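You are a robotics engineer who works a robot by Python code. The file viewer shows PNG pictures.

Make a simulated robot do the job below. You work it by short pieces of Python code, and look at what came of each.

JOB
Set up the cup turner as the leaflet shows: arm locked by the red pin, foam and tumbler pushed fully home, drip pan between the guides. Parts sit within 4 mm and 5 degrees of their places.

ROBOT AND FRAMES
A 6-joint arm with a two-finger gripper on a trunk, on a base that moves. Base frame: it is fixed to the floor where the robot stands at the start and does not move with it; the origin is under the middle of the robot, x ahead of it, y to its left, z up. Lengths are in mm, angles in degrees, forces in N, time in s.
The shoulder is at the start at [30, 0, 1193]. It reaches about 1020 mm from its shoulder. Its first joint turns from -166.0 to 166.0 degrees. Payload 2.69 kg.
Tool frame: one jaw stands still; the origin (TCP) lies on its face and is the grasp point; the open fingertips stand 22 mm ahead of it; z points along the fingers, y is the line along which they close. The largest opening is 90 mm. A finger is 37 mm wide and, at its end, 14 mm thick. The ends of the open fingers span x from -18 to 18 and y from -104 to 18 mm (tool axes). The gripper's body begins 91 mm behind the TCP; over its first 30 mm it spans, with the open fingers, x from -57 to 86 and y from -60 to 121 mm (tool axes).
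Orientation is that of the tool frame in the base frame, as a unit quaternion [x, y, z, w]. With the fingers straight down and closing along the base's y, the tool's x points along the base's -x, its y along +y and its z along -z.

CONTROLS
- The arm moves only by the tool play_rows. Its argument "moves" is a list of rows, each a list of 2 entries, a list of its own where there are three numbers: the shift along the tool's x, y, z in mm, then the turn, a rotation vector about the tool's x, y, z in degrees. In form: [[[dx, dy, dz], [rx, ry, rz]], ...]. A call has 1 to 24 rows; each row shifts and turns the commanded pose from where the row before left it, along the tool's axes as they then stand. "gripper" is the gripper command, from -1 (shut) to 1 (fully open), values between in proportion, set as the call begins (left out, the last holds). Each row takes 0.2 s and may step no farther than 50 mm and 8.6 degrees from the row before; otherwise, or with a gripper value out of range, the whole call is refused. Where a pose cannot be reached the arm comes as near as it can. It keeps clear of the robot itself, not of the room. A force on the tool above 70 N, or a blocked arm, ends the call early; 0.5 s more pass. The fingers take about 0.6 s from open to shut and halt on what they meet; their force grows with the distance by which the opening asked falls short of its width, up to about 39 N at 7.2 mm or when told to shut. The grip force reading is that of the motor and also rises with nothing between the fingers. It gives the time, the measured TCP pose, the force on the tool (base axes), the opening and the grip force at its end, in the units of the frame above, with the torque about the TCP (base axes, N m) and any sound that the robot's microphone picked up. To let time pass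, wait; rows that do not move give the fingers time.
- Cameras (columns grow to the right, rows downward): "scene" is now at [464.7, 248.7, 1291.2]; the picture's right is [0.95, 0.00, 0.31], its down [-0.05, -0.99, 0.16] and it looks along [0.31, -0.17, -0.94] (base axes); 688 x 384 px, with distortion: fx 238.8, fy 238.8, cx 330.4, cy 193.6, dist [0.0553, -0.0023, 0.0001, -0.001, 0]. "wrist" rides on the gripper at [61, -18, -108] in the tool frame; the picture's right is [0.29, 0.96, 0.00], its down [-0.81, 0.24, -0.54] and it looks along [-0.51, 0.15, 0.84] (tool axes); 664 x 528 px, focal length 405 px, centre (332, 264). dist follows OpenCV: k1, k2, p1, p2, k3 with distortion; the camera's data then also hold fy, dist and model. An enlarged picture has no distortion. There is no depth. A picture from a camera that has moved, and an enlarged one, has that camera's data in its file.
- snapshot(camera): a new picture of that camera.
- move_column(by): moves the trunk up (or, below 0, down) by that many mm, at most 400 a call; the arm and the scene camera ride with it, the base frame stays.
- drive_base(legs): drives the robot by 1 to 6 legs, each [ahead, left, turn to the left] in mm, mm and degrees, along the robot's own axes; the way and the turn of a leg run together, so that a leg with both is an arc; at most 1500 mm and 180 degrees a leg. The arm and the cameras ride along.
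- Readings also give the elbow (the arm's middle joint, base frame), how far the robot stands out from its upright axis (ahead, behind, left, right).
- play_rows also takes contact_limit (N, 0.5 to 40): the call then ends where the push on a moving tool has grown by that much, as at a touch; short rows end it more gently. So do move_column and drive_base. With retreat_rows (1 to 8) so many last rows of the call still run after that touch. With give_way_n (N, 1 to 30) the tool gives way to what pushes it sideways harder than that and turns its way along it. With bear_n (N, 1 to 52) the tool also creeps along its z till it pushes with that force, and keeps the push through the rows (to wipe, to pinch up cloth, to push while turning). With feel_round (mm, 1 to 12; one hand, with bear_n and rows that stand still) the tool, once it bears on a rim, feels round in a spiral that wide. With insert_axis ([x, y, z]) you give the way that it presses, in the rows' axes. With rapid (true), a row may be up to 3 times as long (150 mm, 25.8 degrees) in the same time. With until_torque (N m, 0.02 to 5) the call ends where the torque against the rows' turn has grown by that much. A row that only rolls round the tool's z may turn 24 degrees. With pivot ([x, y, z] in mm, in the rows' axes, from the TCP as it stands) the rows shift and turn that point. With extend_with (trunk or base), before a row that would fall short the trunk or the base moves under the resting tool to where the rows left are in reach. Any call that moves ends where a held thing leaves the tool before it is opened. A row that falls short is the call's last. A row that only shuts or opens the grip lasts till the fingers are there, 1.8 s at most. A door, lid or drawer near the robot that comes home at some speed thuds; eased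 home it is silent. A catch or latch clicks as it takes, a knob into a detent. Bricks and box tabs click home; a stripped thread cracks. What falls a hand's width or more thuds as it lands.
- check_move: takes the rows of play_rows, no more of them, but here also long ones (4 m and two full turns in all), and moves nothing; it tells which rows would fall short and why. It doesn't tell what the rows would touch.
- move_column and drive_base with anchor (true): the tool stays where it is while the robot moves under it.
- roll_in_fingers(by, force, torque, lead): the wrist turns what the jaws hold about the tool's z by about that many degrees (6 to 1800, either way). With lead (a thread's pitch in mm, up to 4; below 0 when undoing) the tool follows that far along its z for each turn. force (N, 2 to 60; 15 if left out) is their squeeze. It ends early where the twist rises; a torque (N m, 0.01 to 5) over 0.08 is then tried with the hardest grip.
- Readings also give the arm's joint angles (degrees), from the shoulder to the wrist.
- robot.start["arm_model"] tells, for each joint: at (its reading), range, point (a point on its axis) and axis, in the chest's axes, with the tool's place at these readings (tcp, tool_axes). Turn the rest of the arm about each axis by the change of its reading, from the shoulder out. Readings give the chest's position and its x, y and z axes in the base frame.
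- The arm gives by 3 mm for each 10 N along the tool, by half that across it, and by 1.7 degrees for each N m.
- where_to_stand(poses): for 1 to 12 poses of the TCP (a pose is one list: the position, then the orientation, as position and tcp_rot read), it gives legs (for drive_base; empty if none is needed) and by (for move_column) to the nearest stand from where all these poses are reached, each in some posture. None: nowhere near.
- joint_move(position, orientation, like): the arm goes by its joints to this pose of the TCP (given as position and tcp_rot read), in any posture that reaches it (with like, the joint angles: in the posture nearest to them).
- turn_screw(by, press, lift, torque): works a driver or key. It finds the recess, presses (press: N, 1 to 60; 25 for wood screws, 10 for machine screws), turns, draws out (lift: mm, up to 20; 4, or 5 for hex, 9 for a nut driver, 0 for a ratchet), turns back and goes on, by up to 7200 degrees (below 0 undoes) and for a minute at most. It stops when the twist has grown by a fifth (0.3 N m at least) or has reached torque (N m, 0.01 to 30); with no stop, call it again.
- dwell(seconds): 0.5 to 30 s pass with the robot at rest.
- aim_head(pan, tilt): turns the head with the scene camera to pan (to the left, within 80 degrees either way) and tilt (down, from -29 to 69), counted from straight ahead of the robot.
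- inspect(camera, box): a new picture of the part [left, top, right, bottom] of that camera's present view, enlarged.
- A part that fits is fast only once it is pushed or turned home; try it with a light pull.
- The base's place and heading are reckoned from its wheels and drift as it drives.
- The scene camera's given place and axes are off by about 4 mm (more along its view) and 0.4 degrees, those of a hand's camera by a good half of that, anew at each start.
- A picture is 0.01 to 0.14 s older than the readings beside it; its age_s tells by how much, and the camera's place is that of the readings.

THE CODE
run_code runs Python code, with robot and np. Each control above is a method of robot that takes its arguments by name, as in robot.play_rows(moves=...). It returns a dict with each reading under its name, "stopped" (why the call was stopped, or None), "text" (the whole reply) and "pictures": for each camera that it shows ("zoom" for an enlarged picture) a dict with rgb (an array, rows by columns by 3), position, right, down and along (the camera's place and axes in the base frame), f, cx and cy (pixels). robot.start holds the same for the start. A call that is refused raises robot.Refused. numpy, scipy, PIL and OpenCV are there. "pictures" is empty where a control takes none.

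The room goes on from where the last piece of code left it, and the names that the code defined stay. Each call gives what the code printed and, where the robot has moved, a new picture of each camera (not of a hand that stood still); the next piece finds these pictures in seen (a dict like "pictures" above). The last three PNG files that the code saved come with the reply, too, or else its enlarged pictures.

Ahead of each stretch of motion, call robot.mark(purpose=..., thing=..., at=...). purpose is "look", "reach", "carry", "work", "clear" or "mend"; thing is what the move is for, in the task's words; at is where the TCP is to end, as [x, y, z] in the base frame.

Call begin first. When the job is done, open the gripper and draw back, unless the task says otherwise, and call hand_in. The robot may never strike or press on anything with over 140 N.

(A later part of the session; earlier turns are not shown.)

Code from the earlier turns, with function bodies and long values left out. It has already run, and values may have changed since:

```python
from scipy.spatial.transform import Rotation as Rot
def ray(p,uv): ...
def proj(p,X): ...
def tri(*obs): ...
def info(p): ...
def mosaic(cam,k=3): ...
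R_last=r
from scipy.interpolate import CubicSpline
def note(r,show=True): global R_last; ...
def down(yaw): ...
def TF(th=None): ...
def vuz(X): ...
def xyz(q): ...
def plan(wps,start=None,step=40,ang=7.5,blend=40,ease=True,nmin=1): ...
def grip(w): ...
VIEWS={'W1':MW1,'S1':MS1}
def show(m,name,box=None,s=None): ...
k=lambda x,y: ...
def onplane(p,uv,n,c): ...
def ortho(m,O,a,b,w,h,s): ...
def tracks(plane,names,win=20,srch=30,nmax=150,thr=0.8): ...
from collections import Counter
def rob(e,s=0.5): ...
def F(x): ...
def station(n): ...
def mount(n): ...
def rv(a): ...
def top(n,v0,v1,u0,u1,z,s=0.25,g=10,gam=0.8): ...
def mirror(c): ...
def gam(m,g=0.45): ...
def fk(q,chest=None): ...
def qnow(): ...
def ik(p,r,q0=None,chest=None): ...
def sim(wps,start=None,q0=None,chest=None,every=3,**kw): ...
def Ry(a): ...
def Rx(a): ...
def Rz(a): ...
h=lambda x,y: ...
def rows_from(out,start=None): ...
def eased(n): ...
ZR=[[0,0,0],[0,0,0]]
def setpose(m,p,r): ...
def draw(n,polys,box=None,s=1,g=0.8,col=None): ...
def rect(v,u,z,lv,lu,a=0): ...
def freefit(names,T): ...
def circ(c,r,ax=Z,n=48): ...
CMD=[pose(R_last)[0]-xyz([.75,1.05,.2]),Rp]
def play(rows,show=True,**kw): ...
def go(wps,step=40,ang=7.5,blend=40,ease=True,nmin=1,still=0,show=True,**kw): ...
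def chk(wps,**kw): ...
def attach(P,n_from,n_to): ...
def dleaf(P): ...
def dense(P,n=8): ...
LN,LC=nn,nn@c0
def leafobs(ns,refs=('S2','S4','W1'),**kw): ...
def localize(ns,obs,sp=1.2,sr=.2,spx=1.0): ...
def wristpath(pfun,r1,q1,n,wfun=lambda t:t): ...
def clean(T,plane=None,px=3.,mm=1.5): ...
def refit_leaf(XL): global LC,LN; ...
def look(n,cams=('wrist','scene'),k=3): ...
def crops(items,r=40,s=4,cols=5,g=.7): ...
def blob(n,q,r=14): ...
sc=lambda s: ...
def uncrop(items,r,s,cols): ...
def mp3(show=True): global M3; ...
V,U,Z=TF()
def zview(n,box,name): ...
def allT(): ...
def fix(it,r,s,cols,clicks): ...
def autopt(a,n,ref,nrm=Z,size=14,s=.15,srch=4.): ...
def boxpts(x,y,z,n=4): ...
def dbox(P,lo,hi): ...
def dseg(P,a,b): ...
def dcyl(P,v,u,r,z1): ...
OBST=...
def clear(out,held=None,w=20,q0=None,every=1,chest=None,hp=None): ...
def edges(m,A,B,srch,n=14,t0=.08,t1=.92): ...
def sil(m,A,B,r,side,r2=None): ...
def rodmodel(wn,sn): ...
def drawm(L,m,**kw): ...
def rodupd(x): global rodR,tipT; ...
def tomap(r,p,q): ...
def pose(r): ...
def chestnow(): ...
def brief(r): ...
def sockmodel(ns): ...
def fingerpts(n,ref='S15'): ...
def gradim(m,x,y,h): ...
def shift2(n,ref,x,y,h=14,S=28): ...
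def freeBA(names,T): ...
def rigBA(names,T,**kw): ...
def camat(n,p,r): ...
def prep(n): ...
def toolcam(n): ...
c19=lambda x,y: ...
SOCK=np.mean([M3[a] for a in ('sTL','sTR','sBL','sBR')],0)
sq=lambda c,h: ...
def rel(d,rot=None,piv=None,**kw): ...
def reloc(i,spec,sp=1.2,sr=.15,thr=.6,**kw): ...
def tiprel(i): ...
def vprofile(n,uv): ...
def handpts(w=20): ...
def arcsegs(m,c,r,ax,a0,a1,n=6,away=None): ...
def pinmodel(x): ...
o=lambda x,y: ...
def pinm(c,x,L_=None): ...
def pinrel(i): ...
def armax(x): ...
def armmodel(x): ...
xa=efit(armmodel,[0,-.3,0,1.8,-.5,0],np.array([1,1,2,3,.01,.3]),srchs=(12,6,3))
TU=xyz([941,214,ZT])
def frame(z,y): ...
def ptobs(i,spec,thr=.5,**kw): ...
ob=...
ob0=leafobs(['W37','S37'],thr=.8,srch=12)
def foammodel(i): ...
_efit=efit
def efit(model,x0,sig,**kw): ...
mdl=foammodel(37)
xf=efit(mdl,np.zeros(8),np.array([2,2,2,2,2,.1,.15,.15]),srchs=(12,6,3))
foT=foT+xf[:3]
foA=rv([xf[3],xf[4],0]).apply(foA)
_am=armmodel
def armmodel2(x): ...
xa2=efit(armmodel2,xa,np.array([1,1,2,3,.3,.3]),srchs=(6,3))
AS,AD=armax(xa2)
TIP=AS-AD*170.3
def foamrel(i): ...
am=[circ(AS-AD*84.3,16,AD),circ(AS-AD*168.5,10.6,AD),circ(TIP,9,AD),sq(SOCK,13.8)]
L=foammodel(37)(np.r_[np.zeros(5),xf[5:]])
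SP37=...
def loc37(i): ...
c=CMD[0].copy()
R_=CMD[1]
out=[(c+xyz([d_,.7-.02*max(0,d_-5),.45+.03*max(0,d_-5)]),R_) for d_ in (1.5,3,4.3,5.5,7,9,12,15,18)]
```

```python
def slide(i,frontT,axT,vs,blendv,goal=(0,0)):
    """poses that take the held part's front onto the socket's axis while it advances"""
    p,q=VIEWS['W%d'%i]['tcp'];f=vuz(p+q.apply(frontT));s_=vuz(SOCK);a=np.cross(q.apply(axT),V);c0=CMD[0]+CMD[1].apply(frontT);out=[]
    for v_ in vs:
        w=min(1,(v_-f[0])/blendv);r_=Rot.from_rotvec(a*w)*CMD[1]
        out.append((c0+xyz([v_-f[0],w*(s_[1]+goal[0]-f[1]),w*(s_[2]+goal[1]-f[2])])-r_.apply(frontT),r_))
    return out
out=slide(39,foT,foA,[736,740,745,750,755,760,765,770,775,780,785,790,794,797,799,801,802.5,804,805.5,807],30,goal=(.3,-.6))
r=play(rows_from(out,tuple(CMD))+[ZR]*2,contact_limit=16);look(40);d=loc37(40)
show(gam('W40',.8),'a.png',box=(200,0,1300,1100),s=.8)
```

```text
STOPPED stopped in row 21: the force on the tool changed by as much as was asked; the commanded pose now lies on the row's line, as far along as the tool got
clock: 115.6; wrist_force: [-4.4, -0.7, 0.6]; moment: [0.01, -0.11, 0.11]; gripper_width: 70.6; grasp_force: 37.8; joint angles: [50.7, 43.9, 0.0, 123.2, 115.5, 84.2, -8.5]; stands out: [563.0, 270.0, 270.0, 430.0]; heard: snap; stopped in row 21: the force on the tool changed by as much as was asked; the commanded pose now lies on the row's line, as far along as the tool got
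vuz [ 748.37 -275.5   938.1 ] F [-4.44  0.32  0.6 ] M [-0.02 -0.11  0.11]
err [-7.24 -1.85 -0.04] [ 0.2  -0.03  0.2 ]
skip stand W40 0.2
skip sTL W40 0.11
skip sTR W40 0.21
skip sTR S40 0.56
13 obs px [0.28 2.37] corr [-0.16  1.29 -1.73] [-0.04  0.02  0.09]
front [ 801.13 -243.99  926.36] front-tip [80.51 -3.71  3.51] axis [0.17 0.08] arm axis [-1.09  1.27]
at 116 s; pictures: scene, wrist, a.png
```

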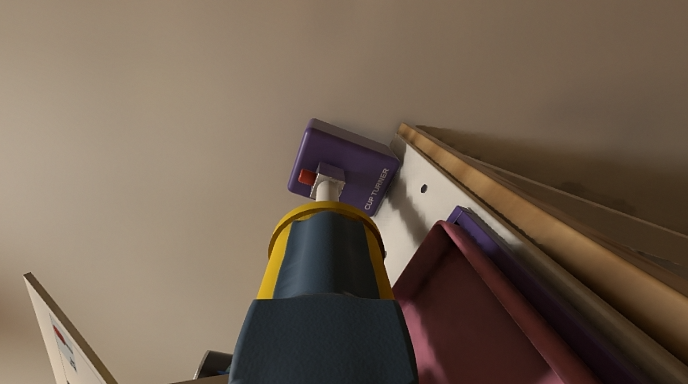

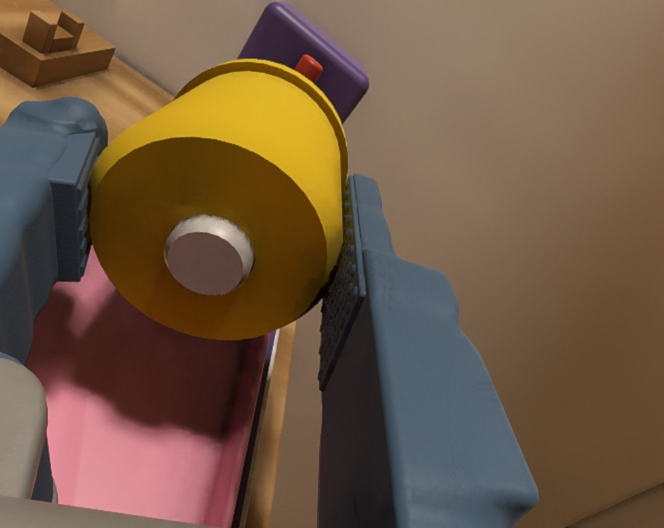

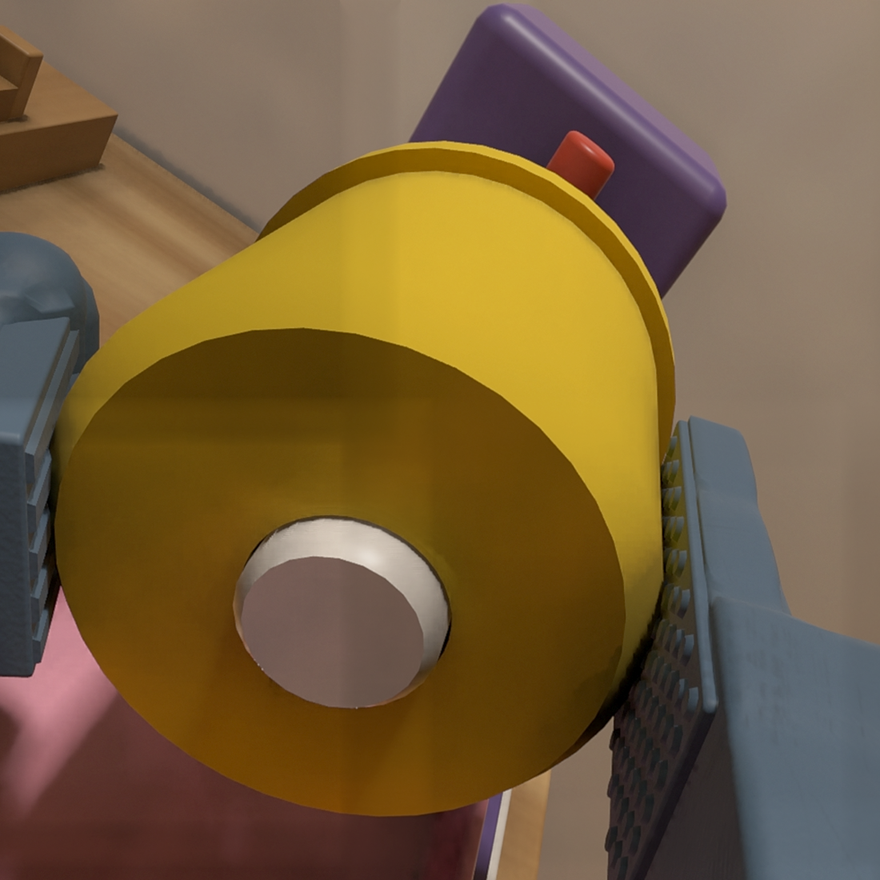

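```python
c=CMD[0].copy();R_=CMD[1]
out=[(c-V*d_,R_) for d_ in (1,2,2.8,3.5)]
r=play(rows_from(out,tuple(CMD))+[ZR]*2,contact_limit=10);look(41)
SP37=[('scrR','S','S40'),('sTL','S','S40',V),('sTR','S','S40',V),('sBR','S','S40',V),('gFR','S','S40'),('bFR','W','W40')];d=loc37(41)
```

```text
clock: 116.9; wrist_force: [3.8, 1.0, 0.0]; mean force: [2.61, -0.27, -0.42]; moment: [-0.02, -0.04, -0.18]; gripper_width: 70.6; grasp_force: 38.4; joint angles: [50.9, 43.7, 0.0, 123.6, 115.4, 84.2, -8.6]; stands out: [561.0, 270.0, 270.0, 430.0]
vuz [ 747.24 -274.62  938.6 ] F [ 2.48 -0.86 -0.42] M [-0.03 -0.03 -0.18]
err [2.37 0.88 0.5 ] [ 0.04 -0.02  0.2 ]
20 obs px [0.22 0.24] corr [-0.3   0.79 -2.24] [ 0.19 -0.02 -0.03]
front [ 799.94 -243.71  926.41] front-tip [79.31 -3.43  3.56] axis [0.04 0.09] arm axis [-1.09  1.27]
at 117 s; pictures: scene, wrist, 892_zoom.png, 893_zoom.png, 894_zoom.png
```

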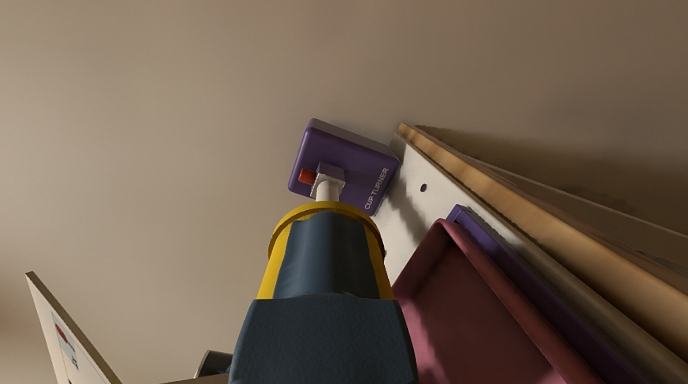

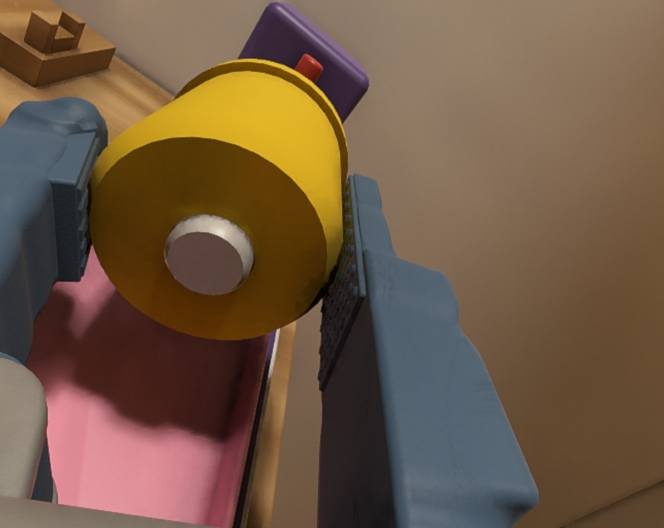

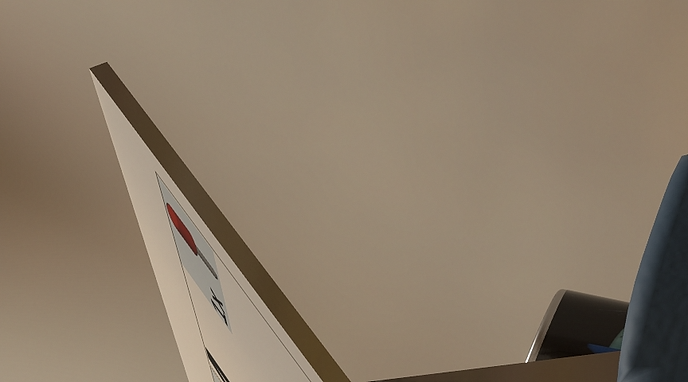

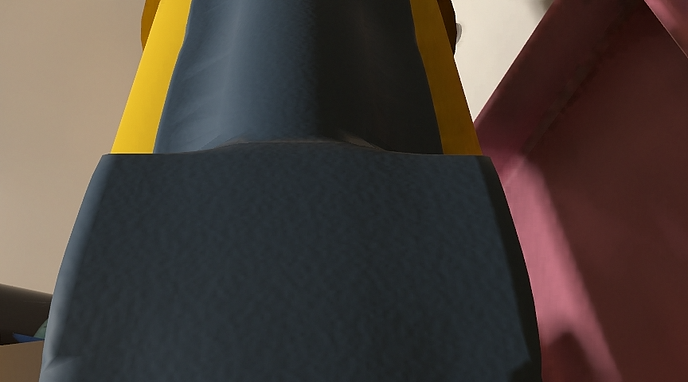

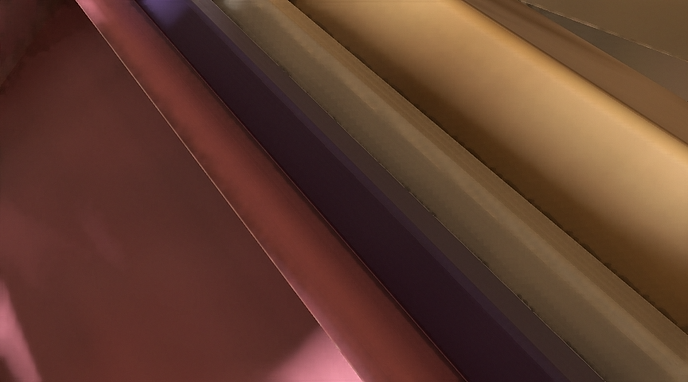

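```python
robot.mark(purpose='clear',thing='foam',at=(np.array(R_last['position'])-V*75+Z*10).round(1).tolist())
r=rel([2.2,0,0],nmin=1,show=False);r=play([ZR],gripper=grip(86),show=False)
c=CMD[0].copy();R_=CMD[1];yv=R_.apply([0,1,0])
r=go([(c+yv*3-V*2,R_),(c+yv*4-V*52,R_),(c+yv*4-V*80+Z*10,R_)],step=16,blend=4)
look(42);ns=['W42','S42'];localize(ns,leafobs(ns,thr=.8,srch=12),spx=.5)
tm=[circ(TU+Z*176,35),circ(TU+Z*174,37),circ(TU+Z*120,37)]
show(np.hstack([draw('S41',tm,box=(540,960,760,1152),s=3),draw('S1',tm,box=(1170,640,1400,832),s=3)]),'a.png')
def side(b,roll=0,pit=0):
    z=V*np.sin(np.radians(b))-U*np.cos(np.radians(b));return frame(z,np.cross(z,-Z))*Ry(pit)
for b in (30,40,50):
    Rt=side(b);Pt=TU+Z*108+Rt.apply([0,36,8])
    for s_ in ([-40,50,100,-90,90,150],[-40,50,100,-90,90,-150],[-40,50,100,90,-90,0]):
        q,e=ik(Pt,Rt,np.array(s_,float));print(b,q.round(0),round(e,1))
    clear([(Pt,Rt),(Pt-Rt.apply([0,-4,80]),Rt)],w=88,q0=q)
```

```text
clock: 120.4; wrist_force: [-1.1, -0.6, 0.3]; moment: [0.02, -0.01, 0.03]; gripper_width: 85.8; grasp_force: 0.0; joint angles: [60.9, 41.1, 0.0, 127.9, 105.4, 86.8, -9.4]; stands out: [487.0, 270.0, 270.0, 451.0]
vuz [ 668.46 -277.84  950.3 ] F [-1.21 -0.33  0.3 ] M [ 0.02 -0.01  0.03]
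err [1.38 1.41 0.83] [ 0.11 -0.06  0.46]
1 obs px [7.91 7.91] corr [ 0.21 -0.1  -0.63] [-0.04  0.02 -0.02]
30 [-44.  58.  83. -89.  91. 141.] 0.0
30 [ -42.   54.  107. -107.   89. -172.] 139.9
30 [-44.  58.  83.  91. -91. -39.] 0.0
0 [976. 225. 947.] [-44.  58.  83.  91. -91. -39.]  ['fing-tumb 0', 'head-wall 12', 'wcam-table 20']
1 [940. 296. 947.] [-51.  59.  81.  96. -95. -40.]  ['fing-tumb 27', 'head-wall 48', 'fing-rib 58']
40 [-44.  54.  93. -98.  85. 147.] 0.0
40 [ -42.   53.  111. -115.   88. -172.] 122.0
40 [-44.  54.  93.  82. -85. -33.] 0.0
0 [974. 231. 947.] [-44.  54.  93.  82. -85. -33.]  ['fing-tumb 0', 'wcam-table 20', 'head-wall 32']
1 [925. 295. 947.] [-52.  54.  94.  89. -90. -33.]  ['fing-tumb 27', 'fing-rib 45', 'fing-leaf 45']
50 [ -44.   51.  102. -107.   81.  154.] 0.0
50 [ -41.   51.  114. -123.   86. -172.] 104.2
50 [-44.  51. 102.  73. -81. -26.] 0.0
0 [970. 236. 947.] [-44.  51. 102.  73. -81. -26.]  ['fing-tumb 0', 'wcam-table 20', 'fing-rib 36']
1 [912. 291. 947.] [-52.  49. 105.  80. -85. -25.]  ['fing-leaf 20', 'fing-tumb 27', 'wcam-table 30']
at 120 s; pictures: scene, wrist, a.png
```

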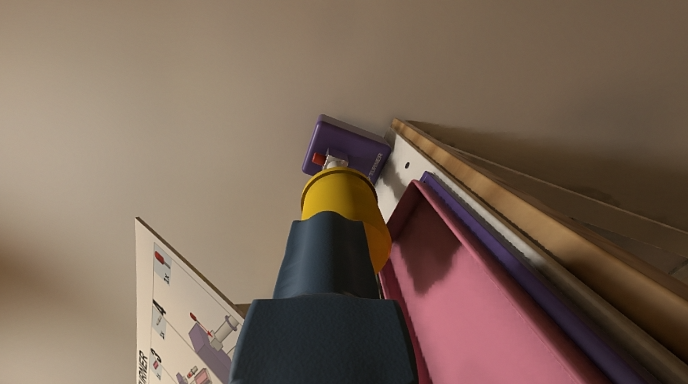

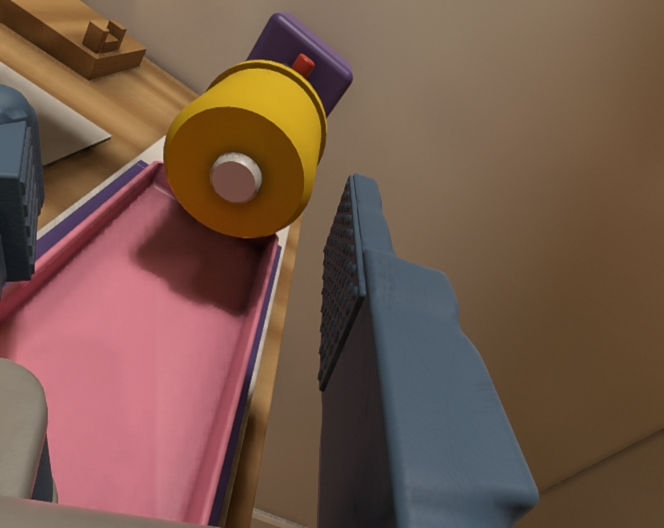

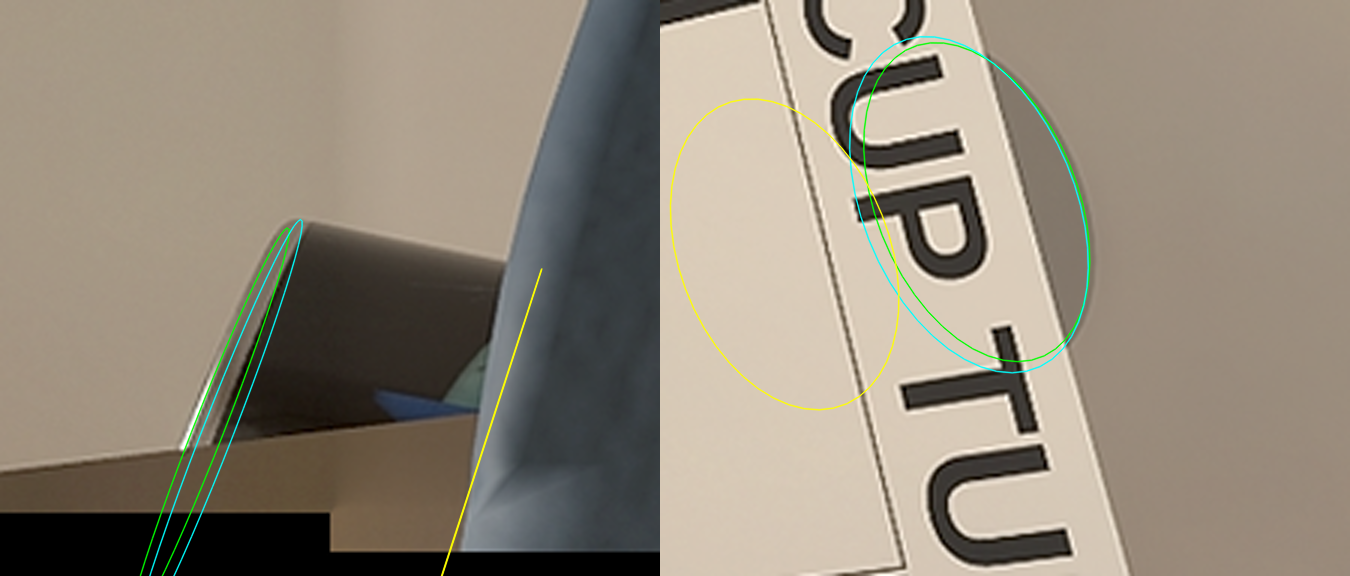

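```python
prep('W42');prep('S42')
localize(ns,ptobs(42,[('stand','W','W38'),('scrR','S','S38'),('sTR','S','S38',V),('sBR','S','S38',V),('gFR','S','S38'),('bFR','W','W38')],thr=.5)*3+[('S42',P,autopt(P,'S42','S38',nrm=n_,size=16,s=.1)[0]) for P,n_ in [(xyz([805,-158,1103]),LN),(xyz([938,-275,865]),V),(xyz([1040,-319,838]),Z)]]*2,spx=.5)
def foamworld(views):
    def model(x):
        S,d=armax(x);T=lambda h:S-d*(90.3+h);L=[]
        for n,kind in views:
            m=VIEWS[n]
            if kind=='end': L+=arcsegs(m,T(75.4),29.05,d,0,360,24)+arcsegs(m,T(0),36,d,-50,50,8)
            if kind=='fl': L+=arcsegs(m,T(0),36,d,-60,60,10)+[(m,*sil(m,T(12),T(50),32.85,sd)) for sd in(1,-1)]
        return L
    return model
mdl=foamworld([('W42','end'),('S42','fl')]);xw=efit(mdl,[0,-.35,0,1.3,-.5,0],np.array([.4,.3,2,2,1,.1]),srchs=(20,10,5,3));print(xw);AS,AD=armax(xw);FE=AS-AD*165.7;print('foam end',vuz(FE))
L=mdl(xw);show(np.hstack([drawm(L,VIEWS['W42'],box=(450,100,1050,750)),drawm(L,VIEWS['S42'],box=(870,450,1195,775),s=2)]),'a.png')
OBST['arm']=lambda P:min(dseg(P,AS,AS-AD*170)-11,dseg(P,AS-AD*100,AS-AD*150)-38)
Rt=side(38);Pt=TU+Z*105+Rt.apply([0,37,2]);qt,e=ik(Pt+Z*215,Rt,np.array([-44,40,93,-98,85,147.]));print(qt,e)
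def spline(P):
    P=np.array(P);s=np.r_[0,np.cumsum(np.linalg.norm(np.diff(P,axis=0),axis=1))];return CubicSpline(s/s[-1],P,bc_type='natural')
Pup=Pt+Z*215+Rt.apply([0,3,-8])
pf=spline([CMD[0],xyz([690,-215,1085]),xyz([800,40,1205]),Pup])
out,Q=wristpath(pf,Rt,qt,34);rows=rows_from(out,tuple(CMD));print(max(np.linalg.norm(r_[1]) for r_ in rows),max(np.linalg.norm(r_[0]) for r_ in rows))
q=clear(out,w=88,every=2);q=clear([(Pt+Z*h_+Rt.apply([0,4,0]),Rt) for h_ in (190,160,120,80,40,0)],w=88,q0=q)
```

```text
skip bFR W42 0.42
21 obs px [0.98 2.38] corr [ 0.64  1.19 -2.44] [ 0.01  0.14 -0.2 ]
edges 43 res [0.2  0.26 2.7 ]
[ 0.21  0.03 -0.1   1.34 -0.61  0.  ]
foam end [ 725.13 -243.34  923.16]
[-44.66  35.56  89.44 -93.7   84.9  125.05] 8.915300692999415e-06
8.030914386917594 23.648761257199077
0 [ 668. -277.  957.] [ 61.  40. 128. 104.  87.  -8.]  ['fing-arm 29', 'fing-leaf 29', 'fing-pan 37']
2 [ 673. -263.  994.] [ 61.  36. 123.  93.  86.  -1.]  ['fing-arm 35', 'fing-leaf 39', 'fing-pan 72']
4 [ 679. -245. 1035.] [ 59.  30. 117.  80.  86.   8.]  ['fing-arm 63', 'fing-leaf 66', 'fing-pan 108']
6 [ 687. -223. 1073.] [ 55.  25. 110.  68.  86.  16.]  ['fing-leaf 88', 'fing-arm 96', 'head-arm 139']
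8 [ 697. -196. 1107.] [ 49.  19. 104.  55.  86.  25.]  ['fing-leaf 77', 'fing-arm 130', 'fing-rib 143']
10 [ 708. -163. 1135.] [42. 15. 98. 43. 86. 33.]  ['fing-leaf 68', 'head-leaf 123', 'fing-rib 131']
12 [ 722. -126. 1159.] [32. 11. 94. 31. 86. 41.]  ['fing-leaf 69', 'head-leaf 110', 'fing-rib 122']
14 [ 738.  -86. 1178.] [21.  9. 91. 18. 86. 50.]  ['fing-leaf 70', 'fing-rib 121', 'head-leaf 121']
16 [ 756.  -45. 1192.] [ 9.  8. 88.  6. 86. 58.]  ['fing-leaf 73', 'fing-rib 131', 'head-leaf 140']
18 [ 776.   -3. 1201.] [-3.  8. 86. -7. 86. 66.]  ['fing-leaf 77', 'head-wall 140', 'head-leaf 145']
20 [ 798.   37. 1205.] [-14.  10.  86. -19.  86.  75.]  ['fing-leaf 73', 'head-wall 121', 'head-leaf 135']
22 [ 823.   75. 1205.] [-23.  12.  86. -31.  86.  83.]  ['fing-leaf 71', 'head-wall 105', 'head-leaf 121']
24 [ 850.  111. 1200.] [-31.  16.  86. -44.  86.  91.]  ['fing-leaf 71', 'head-wall 92', 'wcam-leaf 98']
26 [ 878.  145. 1193.] [-37.  20.  87. -56.  85. 100.]  ['wcam-leaf 66', 'head-wall 77', 'fing-leaf 78']
28 [ 907.  178. 1183.] [-41.  25.  88. -68.  85. 108.]  ['wcam-leaf 35', 'head-wall 60', 'fing-leaf 62']
30 [ 937.  210. 1172.] [-44.  30.  89. -81.  85. 116.]  ['wcam-leaf 6', 'head-wall 46', 'body-leaf 54']
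32 [ 963.  238. 1161.] [-45.  35.  90. -92.  85. 124.]  ['wcam-leaf 27', 'head-wall 37', 'body-leaf 40']
33 [ 969.  243. 1159.] [-45.  35.  90. -94.  85. 125.]  ['wcam-leaf 33', 'head-wall 35', 'fing-leaf 35']
0 [ 975.  238. 1134.] [-45.  38.  90. -94.  85. 128.]  ['fing-leaf 12', 'head-wall 28', 'body-leaf 33']
1 [ 975.  238. 1104.] [-45.  40.  91. -94.  85. 131.]  ['fing-leaf 8', 'head-wall 28', 'body-leaf 34']
2 [ 975.  238. 1064.] [-45.  44.  91. -95.  86. 135.]  ['fing-leaf 15', 'head-wall 28', 'fing-tumb 30']
3 [ 975.  238. 1024.] [-45.  47.  92. -95.  86. 139.]  ['fing-tumb 0', 'head-wall 28', 'fing-leaf 35']
4 [975. 238. 984.] [-45.  51.  91. -95.  86. 142.]  ['fing-tumb 0', 'head-wall 28', 'fing-wall 41']
5 [975. 238. 944.] [-45.  56.  90. -95.  87. 146.]  ['fing-tumb 0', 'wcam-table 17', 'head-wall 28']
at 120 s; pictures: a.png
```

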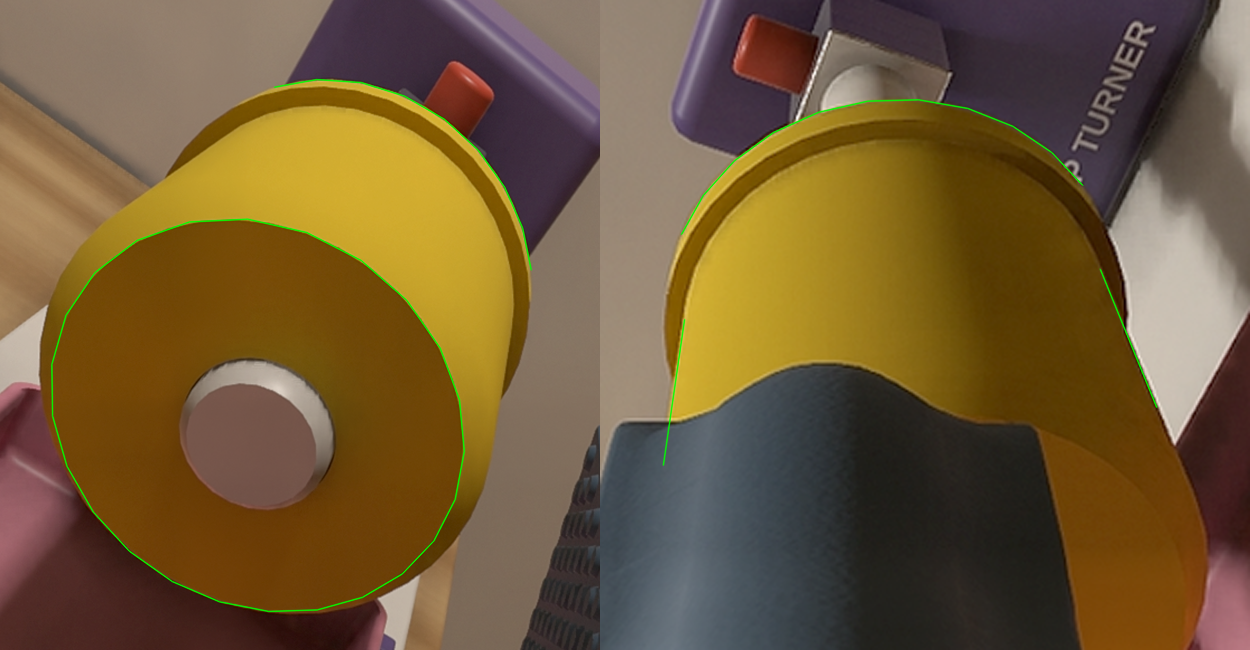

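```python
_hp=handpts
def handpts(w=20):
    H=_hp(w);a=np.radians((w-19.4)*45/70.4);F=np.vstack([boxpts((-20,20),(-40,-19),(-5,17)),boxpts((-20,20),(-52,-28),(-35,-5)),boxpts((-22,22),(-70,-34),(-100,-35))])
    c=(F[:,1]+52+1j*(F[:,2]+83))*np.exp(1j*a);H['fing']=np.vstack([H['fing'][:128],np.c_[F[:,0],c.real-52,c.imag-83]]);return H
Pup=Pt+Z*250+Rt.apply([0,3,-4]);qt,e=ik(Pup,Rt,qt)
pf=spline([CMD[0],xyz([690,-215,1085]),xyz([820,40,1220]),Pup])
out,Q=wristpath(pf,Rt,qt,34);out=out[:-2]
out+=plan([(Pt+Z*118+Rt.apply([0,4,0]),Rt)],out[-1],step=25)[1]
rows=rows_from(out,tuple(CMD));print(len(rows),max(np.linalg.norm(r_[1]) for r_ in rows),max(np.linalg.norm(r_[0]) for r_ in rows))
q=clear(out[:26],w=90,every=4);q=clear(out[26:],w=90,q0=q);print(robot.check_move(moves=rows_from(out[1::2]+[(Pt,Rt)],tuple(CMD)))['text'])
```

```text
40 8.093510487421389 23.533382332338036
0 [ 668. -276.  957.] [ 61.  40. 128. 104.  87.  -8.]  ['fing-arm 29', 'fing-leaf 33', 'fing-pan 34']
4 [ 679. -244. 1035.] [ 59.  30. 117.  80.  86.   7.]  ['fing-arm 62', 'fing-leaf 72', 'fing-pan 105']
8 [ 697. -197. 1107.] [ 49.  20. 104.  55.  86.  23.]  ['fing-leaf 77', 'fing-arm 130', 'fing-rib 143']
12 [ 726. -132. 1162.] [32. 12. 93. 31. 86. 40.]  ['fing-leaf 66', 'head-leaf 114', 'fing-rib 126']
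16 [ 765.  -56. 1199.] [10.  9. 86.  6. 86. 56.]  ['fing-leaf 76', 'fing-rib 138', 'head-leaf 150']
20 [ 810.   24. 1218.] [-12.  11.  82. -19.  86.  72.]  ['fing-leaf 86', 'head-wall 114', 'head-leaf 151']
24 [ 860.   99. 1221.] [-29.  16.  82. -43.  86.  88.]  ['head-wall 83', 'fing-leaf 94', 'wcam-leaf 121']
25 [ 874.  117. 1219.] [-33.  18.  83. -49.  86.  92.]  ['head-wall 77', 'fing-leaf 98', 'wcam-leaf 106']
0 [ 887.  135. 1217.] [-36.  20.  83. -55.  85.  96.]  ['head-wall 68', 'wcam-leaf 92', 'fing-leaf 104']
1 [ 901.  153. 1214.] [-38.  22.  84. -62.  85. 100.]  ['head-wall 61', 'wcam-leaf 77', 'fing-leaf 96']
2 [ 914.  170. 1211.] [-40.  24.  85. -68.  85. 104.]  ['head-wall 53', 'wcam-leaf 62', 'fing-leaf 90']
3 [ 928.  187. 1207.] [-42.  27.  85. -74.  85. 108.]  ['head-wall 47', 'wcam-leaf 48', 'fing-wall 86']
4 [ 942.  204. 1203.] [-43.  29.  86. -80.  85. 112.]  ['wcam-leaf 31', 'head-wall 41', 'fing-wall 73']
5 [ 956.  222. 1199.] [-44.  31.  87. -86.  85. 116.]  ['wcam-leaf 23', 'head-wall 36', 'fing-wall 59']
6 [ 957.  222. 1191.] [-44.  32.  87. -87.  85. 117.]  ['wcam-leaf 19', 'head-wall 35', 'fing-wall 58']
7 [ 959.  224. 1174.] [-44.  33.  88. -88.  85. 120.]  ['wcam-leaf 21', 'head-wall 34', 'body-leaf 52']
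8 [ 962.  227. 1152.] [-44.  35.  89. -89.  85. 123.]  ['wcam-leaf 24', 'body-leaf 33', 'head-wall 33']
9 [ 965.  230. 1130.] [-45.  37.  90. -90.  85. 126.]  ['fing-leaf 18', 'body-leaf 24', 'wcam-leaf 27']
10 [ 968.  232. 1108.] [-45.  39.  91. -92.  85. 129.]  ['fing-leaf 19', 'body-leaf 27', 'head-wall 30']
11 [ 971.  235. 1086.] [-45.  41.  91. -93.  85. 132.]  ['fing-leaf 23', 'head-wall 29', 'body-leaf 30']
12 [ 973.  237. 1070.] [-45.  43.  91. -94.  86. 134.]  ['fing-leaf 27', 'head-wall 28', 'body-leaf 32']
13 [ 975.  238. 1062.] [-45.  44.  91. -95.  86. 135.]  ['fing-tumb 27', 'head-wall 28', 'fing-leaf 32']
every row is in reach
at 120 s; pictures: scene, wrist
```

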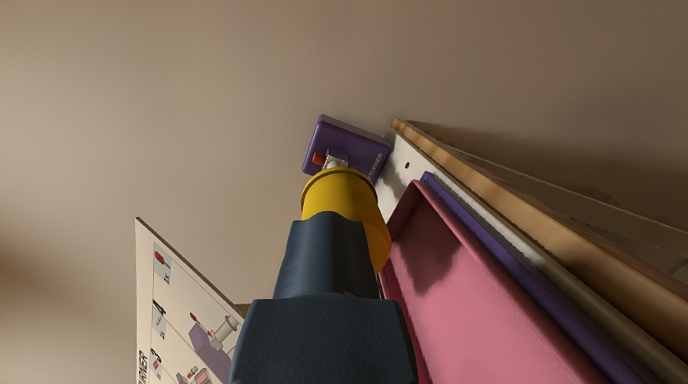

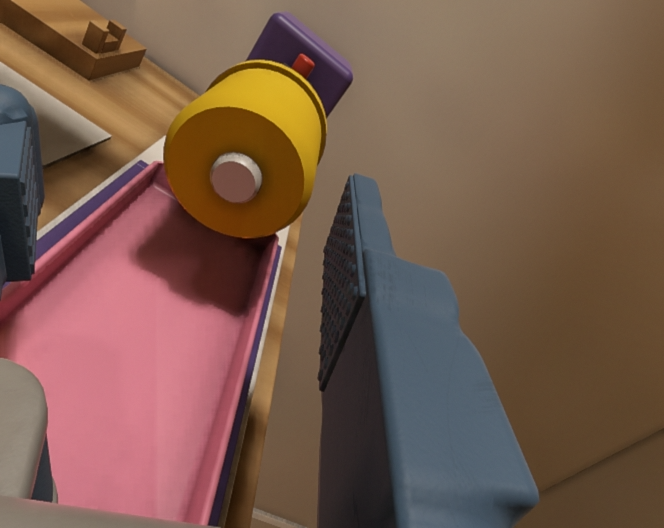

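```python
CMD[0]=CMD[0]+xyz([1,1.5,-1])
pf=spline([CMD[0],xyz([690,-215,1085]),xyz([820,40,1220]),Pup])
out,Q=wristpath(pf,Rt,qt,34)
out+=plan([(Pt+Z*118+Rt.apply([0,4,0]),Rt)],out[-1],step=30)[1]
P_=np.array([o_[0] for o_ in out]);P2=P_.copy()
for i in range(31,37): P2[i]=P_[i-1:i+2].mean(0)
out=[(P2[i],o_[1]) for i,o_ in enumerate(out)];clear(out[30:],w=90,q0=Q[30])
rows=rows_from(out,tuple(CMD))
robot.mark(purpose='reach',thing='tumbler',at=Pt.round(1).tolist())
r=play(rows[:20],gripper=1);look(43)
r=play(rows[20:]+[ZR]);look(44)
tm=[circ(TU+Z*176.5,35),circ(TU+Z*174,37),circ(TU+Z*8,37),circ(TU,37)]
show(draw('S44',tm,s=.7),'a.png');show(draw('W44',tm,s=.5),'b.png');show('S43','c.png',s=.6)
```

```text
0 [ 942.  205. 1203.] [-43.  29.  86. -80.  85. 112.]  ['wcam-leaf 31', 'head-wall 41', 'fing-wall 73']
1 [ 955.  220. 1199.] [-44.  31.  87. -86.  85. 116.]  ['wcam-leaf 22', 'head-wall 37', 'fing-wall 60']
2 [ 965.  232. 1196.] [-45.  32.  87. -91.  85. 119.]  ['wcam-leaf 27', 'head-wall 34', 'fing-wall 51']
3 [ 970.  238. 1191.] [-45.  33.  88. -93.  85. 121.]  ['wcam-leaf 31', 'head-wall 33', 'fing-wall 46']
4 [ 972.  240. 1182.] [-45.  34.  88. -93.  85. 122.]  ['head-wall 31', 'wcam-leaf 35', 'fing-wall 44']
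5 [ 972.  240. 1164.] [-45.  36.  89. -93.  85. 124.]  ['head-wall 30', 'wcam-leaf 34', 'body-leaf 44']
6 [ 973.  239. 1140.] [-45.  37.  90. -94.  85. 127.]  ['fing-leaf 28', 'head-wall 30', 'body-leaf 33']
7 [ 973.  239. 1115.] [-45.  39.  90. -94.  85. 130.]  ['fing-leaf 25', 'head-wall 29', 'body-leaf 32']
8 [ 974.  238. 1090.] [-45.  41.  91. -94.  85. 132.]  ['fing-leaf 26', 'head-wall 28', 'body-leaf 33']
9 [ 974.  238. 1071.] [-45.  43.  91. -94.  86. 134.]  ['fing-leaf 27', 'head-wall 28', 'body-leaf 33']
10 [ 975.  238. 1062.] [-45.  44.  91. -95.  86. 135.]  ['fing-tumb 27', 'head-wall 28', 'fing-leaf 32']
clock: 125.6; wrist_force: [1.3, -0.5, 0.5]; moment: [-0.03, 0.02, -0.02]; gripper_width: 89.8; grasp_force: 0.0; joint angles: [-5.7, 9.1, 0.0, 83.6, -12.0, 85.6, 66.8]; stands out: [629.0, 270.0, 270.0, 270.0]
vuz [ 796.86    1.73 1214.7 ] F [ 1.15 -0.78  0.5 ] M [-0.02  0.03 -0.02]
err [-1.12 -2.37 -0.32] [0.2  0.01 0.1 ]
clock: 130.9; wrist_force: [0.3, 0.7, -0.3]; moment: [0.01, -0.01, 0.02]; gripper_width: 89.8; grasp_force: 0.1; joint angles: [-44.7, 42.2, 0.0, 93.8, -94.8, 85.2, 136.3]; stands out: [667.0, 270.0, 485.0, 270.0]
vuz [ 970.37  237.74 1060.8 ] F [ 0.45  0.61 -0.3 ] M [ 0.01 -0.01  0.02]
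err [-4.17  0.08 -1.  ] [0.02 0.18 0.52]
at 131 s; pictures: scene, wrist, a.png, b.png, c.png
```

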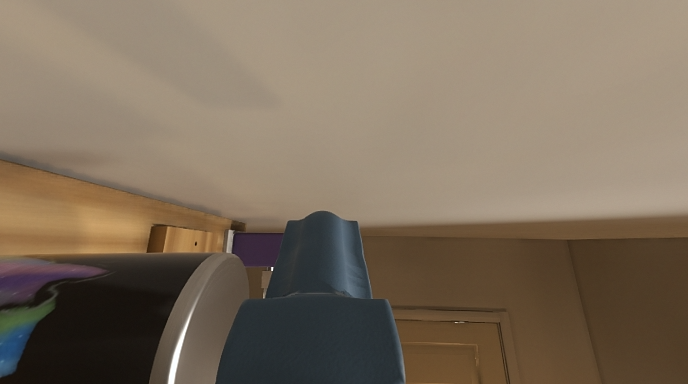

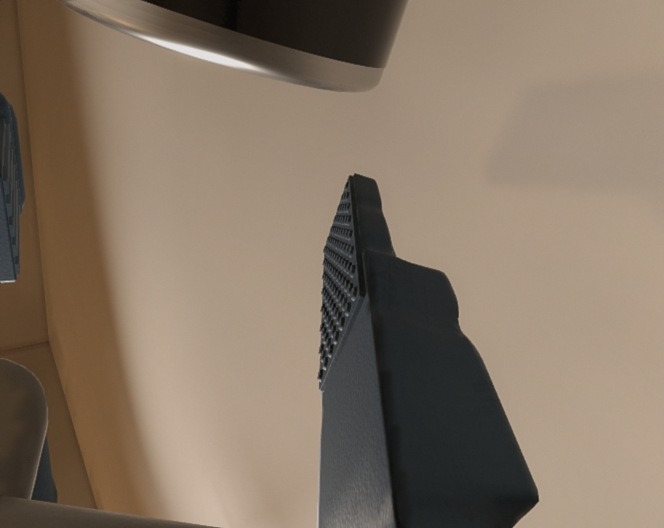

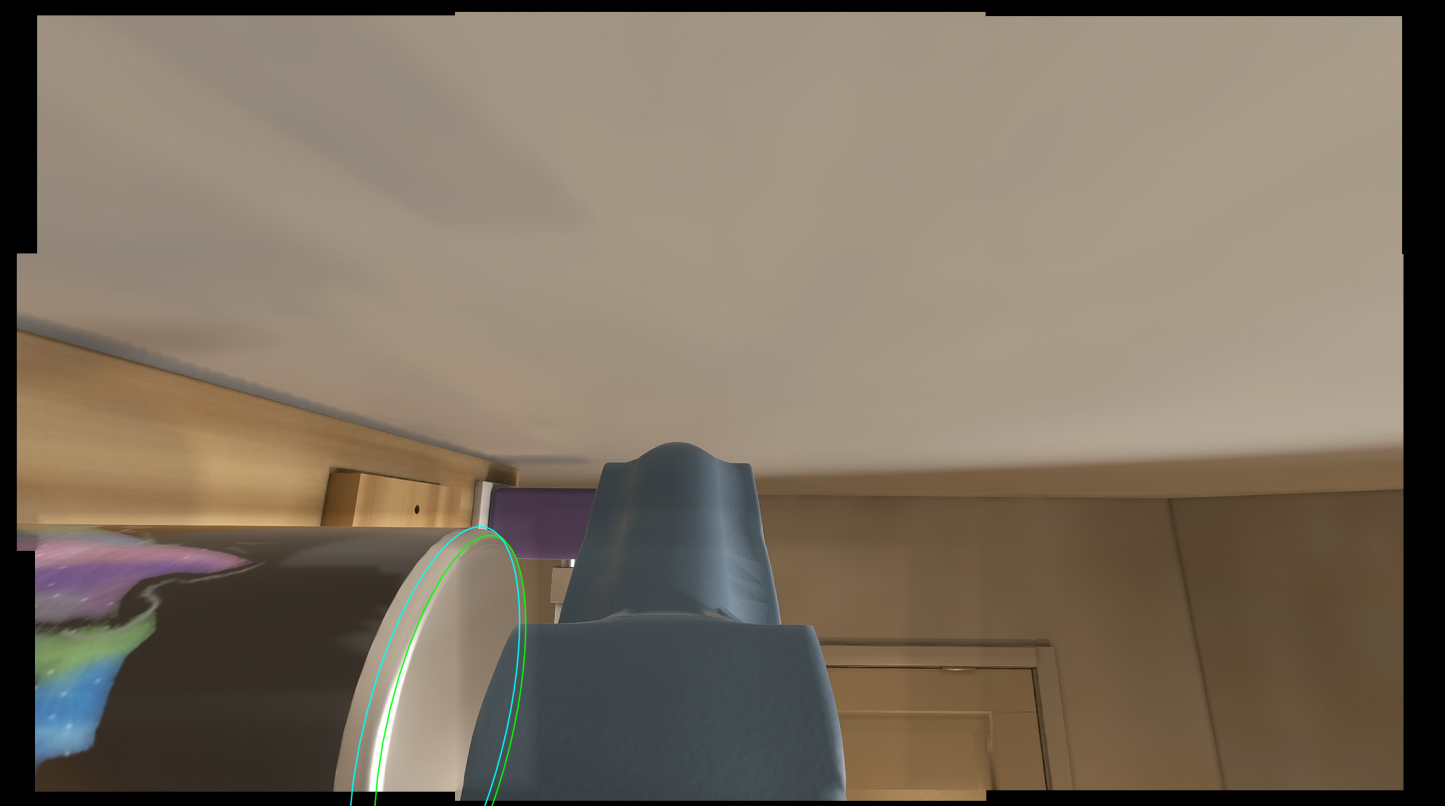

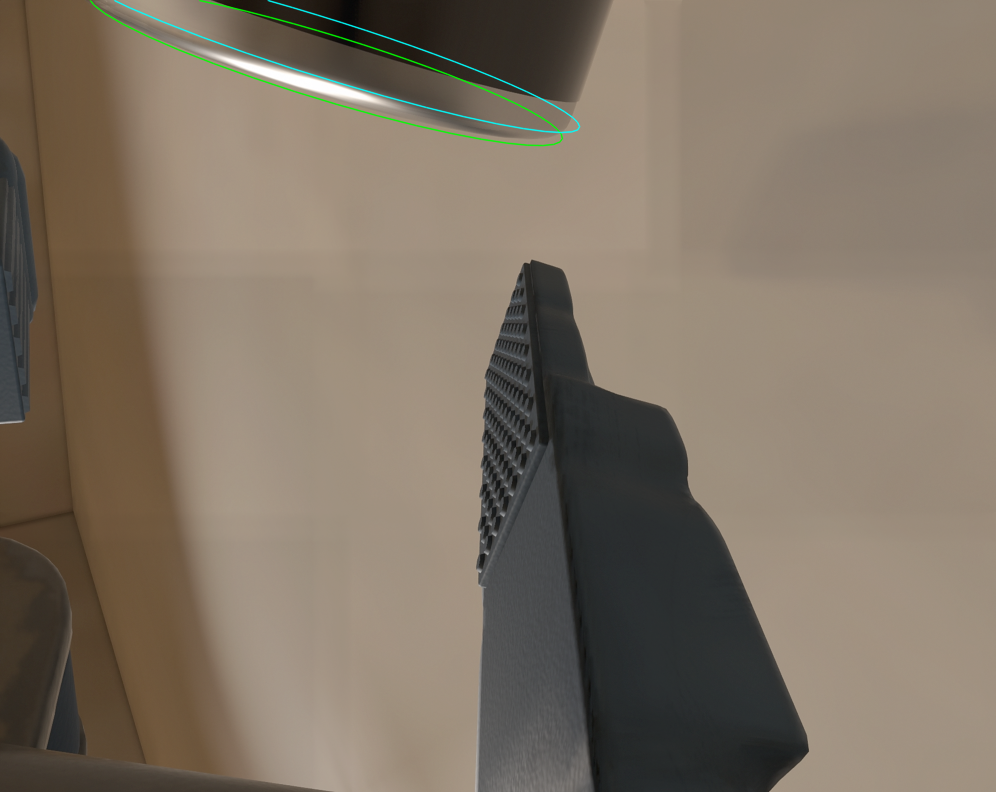

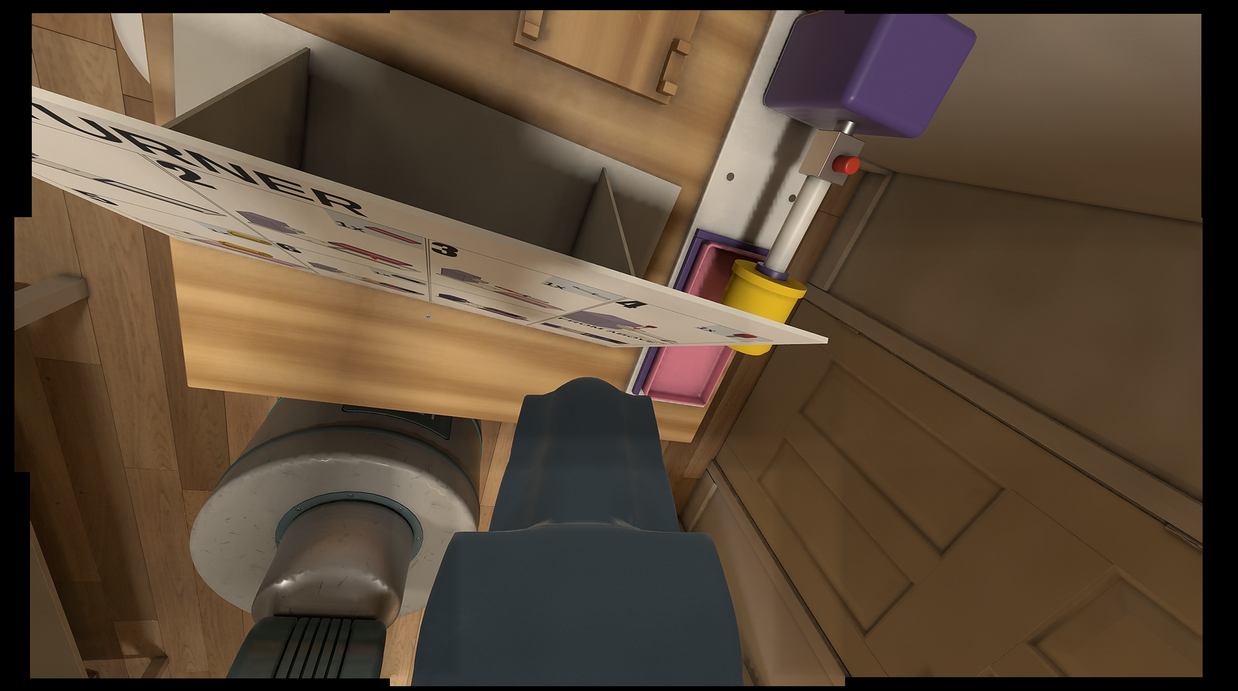

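```python
import inspect as _ins
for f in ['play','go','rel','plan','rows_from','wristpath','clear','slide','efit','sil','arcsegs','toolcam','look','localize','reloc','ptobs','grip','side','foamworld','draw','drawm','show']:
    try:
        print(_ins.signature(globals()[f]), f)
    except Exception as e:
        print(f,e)
print(vuz(CMD[0]), vuz(Pt), vuz(Pup), OBST.keys())
```

```text
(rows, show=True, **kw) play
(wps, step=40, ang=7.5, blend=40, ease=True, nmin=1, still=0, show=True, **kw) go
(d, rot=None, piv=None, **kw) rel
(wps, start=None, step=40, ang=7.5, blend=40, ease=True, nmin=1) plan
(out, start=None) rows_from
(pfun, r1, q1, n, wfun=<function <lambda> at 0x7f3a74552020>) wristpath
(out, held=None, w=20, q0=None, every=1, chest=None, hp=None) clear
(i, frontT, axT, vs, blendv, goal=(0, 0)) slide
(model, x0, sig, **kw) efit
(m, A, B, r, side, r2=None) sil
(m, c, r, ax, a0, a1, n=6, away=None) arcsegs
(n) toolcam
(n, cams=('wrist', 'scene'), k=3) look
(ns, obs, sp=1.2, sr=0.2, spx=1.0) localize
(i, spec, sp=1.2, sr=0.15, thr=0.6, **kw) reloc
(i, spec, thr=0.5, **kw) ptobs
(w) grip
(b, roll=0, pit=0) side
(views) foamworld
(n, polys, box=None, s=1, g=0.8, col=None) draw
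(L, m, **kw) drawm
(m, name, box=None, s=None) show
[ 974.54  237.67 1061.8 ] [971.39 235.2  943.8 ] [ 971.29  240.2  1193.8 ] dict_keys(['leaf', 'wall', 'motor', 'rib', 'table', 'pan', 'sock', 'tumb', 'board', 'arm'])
at 131 s; pictures: none, as the robot has not moved
```

```python
import dis
look(45)
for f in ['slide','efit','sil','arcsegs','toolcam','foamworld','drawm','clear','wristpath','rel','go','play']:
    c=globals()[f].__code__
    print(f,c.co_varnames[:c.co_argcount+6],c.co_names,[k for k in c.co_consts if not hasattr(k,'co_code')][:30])
print(OBST)
print(VIEWS['W45'].keys())
show(gam(VIEWS['W45']['rgb']),'a.png',s=.5); show(gam(VIEWS['S45']['rgb']),'b.png',s=.5)
```

```text
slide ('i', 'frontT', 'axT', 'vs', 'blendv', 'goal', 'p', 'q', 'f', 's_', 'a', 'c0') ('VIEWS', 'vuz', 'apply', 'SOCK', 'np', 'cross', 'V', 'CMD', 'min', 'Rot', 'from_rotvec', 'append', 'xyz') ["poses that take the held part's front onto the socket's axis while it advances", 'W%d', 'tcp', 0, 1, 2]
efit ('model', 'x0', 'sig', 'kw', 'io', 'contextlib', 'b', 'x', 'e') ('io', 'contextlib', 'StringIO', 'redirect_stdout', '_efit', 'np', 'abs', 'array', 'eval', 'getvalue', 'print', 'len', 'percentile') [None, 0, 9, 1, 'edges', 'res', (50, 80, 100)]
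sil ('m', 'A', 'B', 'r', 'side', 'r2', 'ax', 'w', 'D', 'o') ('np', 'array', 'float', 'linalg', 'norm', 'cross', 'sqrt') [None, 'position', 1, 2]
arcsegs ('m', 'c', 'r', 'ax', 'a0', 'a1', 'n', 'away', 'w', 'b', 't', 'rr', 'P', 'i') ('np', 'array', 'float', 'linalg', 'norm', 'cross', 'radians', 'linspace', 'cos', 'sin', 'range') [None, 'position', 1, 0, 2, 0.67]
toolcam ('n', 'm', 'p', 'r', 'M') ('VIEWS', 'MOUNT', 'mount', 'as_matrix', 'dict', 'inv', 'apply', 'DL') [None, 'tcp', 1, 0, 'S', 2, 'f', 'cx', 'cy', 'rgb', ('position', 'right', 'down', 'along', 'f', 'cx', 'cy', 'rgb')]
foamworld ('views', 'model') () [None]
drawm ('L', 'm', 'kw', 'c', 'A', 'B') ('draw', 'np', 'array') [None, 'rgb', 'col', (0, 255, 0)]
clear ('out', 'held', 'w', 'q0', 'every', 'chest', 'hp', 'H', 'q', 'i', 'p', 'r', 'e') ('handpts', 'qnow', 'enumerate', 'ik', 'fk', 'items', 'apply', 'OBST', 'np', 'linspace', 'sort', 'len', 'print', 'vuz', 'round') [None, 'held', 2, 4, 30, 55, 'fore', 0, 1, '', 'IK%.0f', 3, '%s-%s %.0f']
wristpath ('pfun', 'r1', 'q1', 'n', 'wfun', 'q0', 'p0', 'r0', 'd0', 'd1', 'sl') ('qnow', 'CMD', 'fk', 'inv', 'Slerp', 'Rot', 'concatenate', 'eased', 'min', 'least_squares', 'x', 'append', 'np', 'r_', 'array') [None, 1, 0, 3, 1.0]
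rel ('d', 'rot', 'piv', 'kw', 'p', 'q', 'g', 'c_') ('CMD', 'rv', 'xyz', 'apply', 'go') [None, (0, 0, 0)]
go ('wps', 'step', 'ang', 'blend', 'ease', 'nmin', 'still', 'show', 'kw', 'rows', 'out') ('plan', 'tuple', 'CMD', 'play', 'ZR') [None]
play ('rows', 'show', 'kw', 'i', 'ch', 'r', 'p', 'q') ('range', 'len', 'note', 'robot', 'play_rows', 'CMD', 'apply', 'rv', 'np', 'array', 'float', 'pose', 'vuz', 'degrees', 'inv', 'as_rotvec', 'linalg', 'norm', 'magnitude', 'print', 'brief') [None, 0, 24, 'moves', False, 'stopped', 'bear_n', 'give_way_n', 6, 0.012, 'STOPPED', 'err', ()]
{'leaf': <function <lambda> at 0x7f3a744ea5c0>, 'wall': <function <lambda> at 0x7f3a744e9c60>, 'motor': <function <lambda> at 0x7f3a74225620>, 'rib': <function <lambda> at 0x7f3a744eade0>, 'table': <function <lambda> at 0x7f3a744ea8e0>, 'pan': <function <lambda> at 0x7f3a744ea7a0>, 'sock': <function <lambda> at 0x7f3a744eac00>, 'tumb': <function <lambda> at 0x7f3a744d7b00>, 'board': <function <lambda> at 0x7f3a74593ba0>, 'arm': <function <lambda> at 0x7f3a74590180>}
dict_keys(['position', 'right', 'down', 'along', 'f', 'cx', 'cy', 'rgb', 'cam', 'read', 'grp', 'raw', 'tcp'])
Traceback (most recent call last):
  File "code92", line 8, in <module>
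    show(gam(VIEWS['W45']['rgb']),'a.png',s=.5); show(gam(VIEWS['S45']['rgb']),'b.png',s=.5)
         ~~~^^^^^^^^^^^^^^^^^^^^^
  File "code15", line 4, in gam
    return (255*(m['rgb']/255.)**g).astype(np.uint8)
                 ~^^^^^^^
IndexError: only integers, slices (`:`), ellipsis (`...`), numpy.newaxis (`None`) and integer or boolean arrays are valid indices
at 131 s; pictures: 982_zoom.png, 983_zoom.png, 984_zoom.png
```

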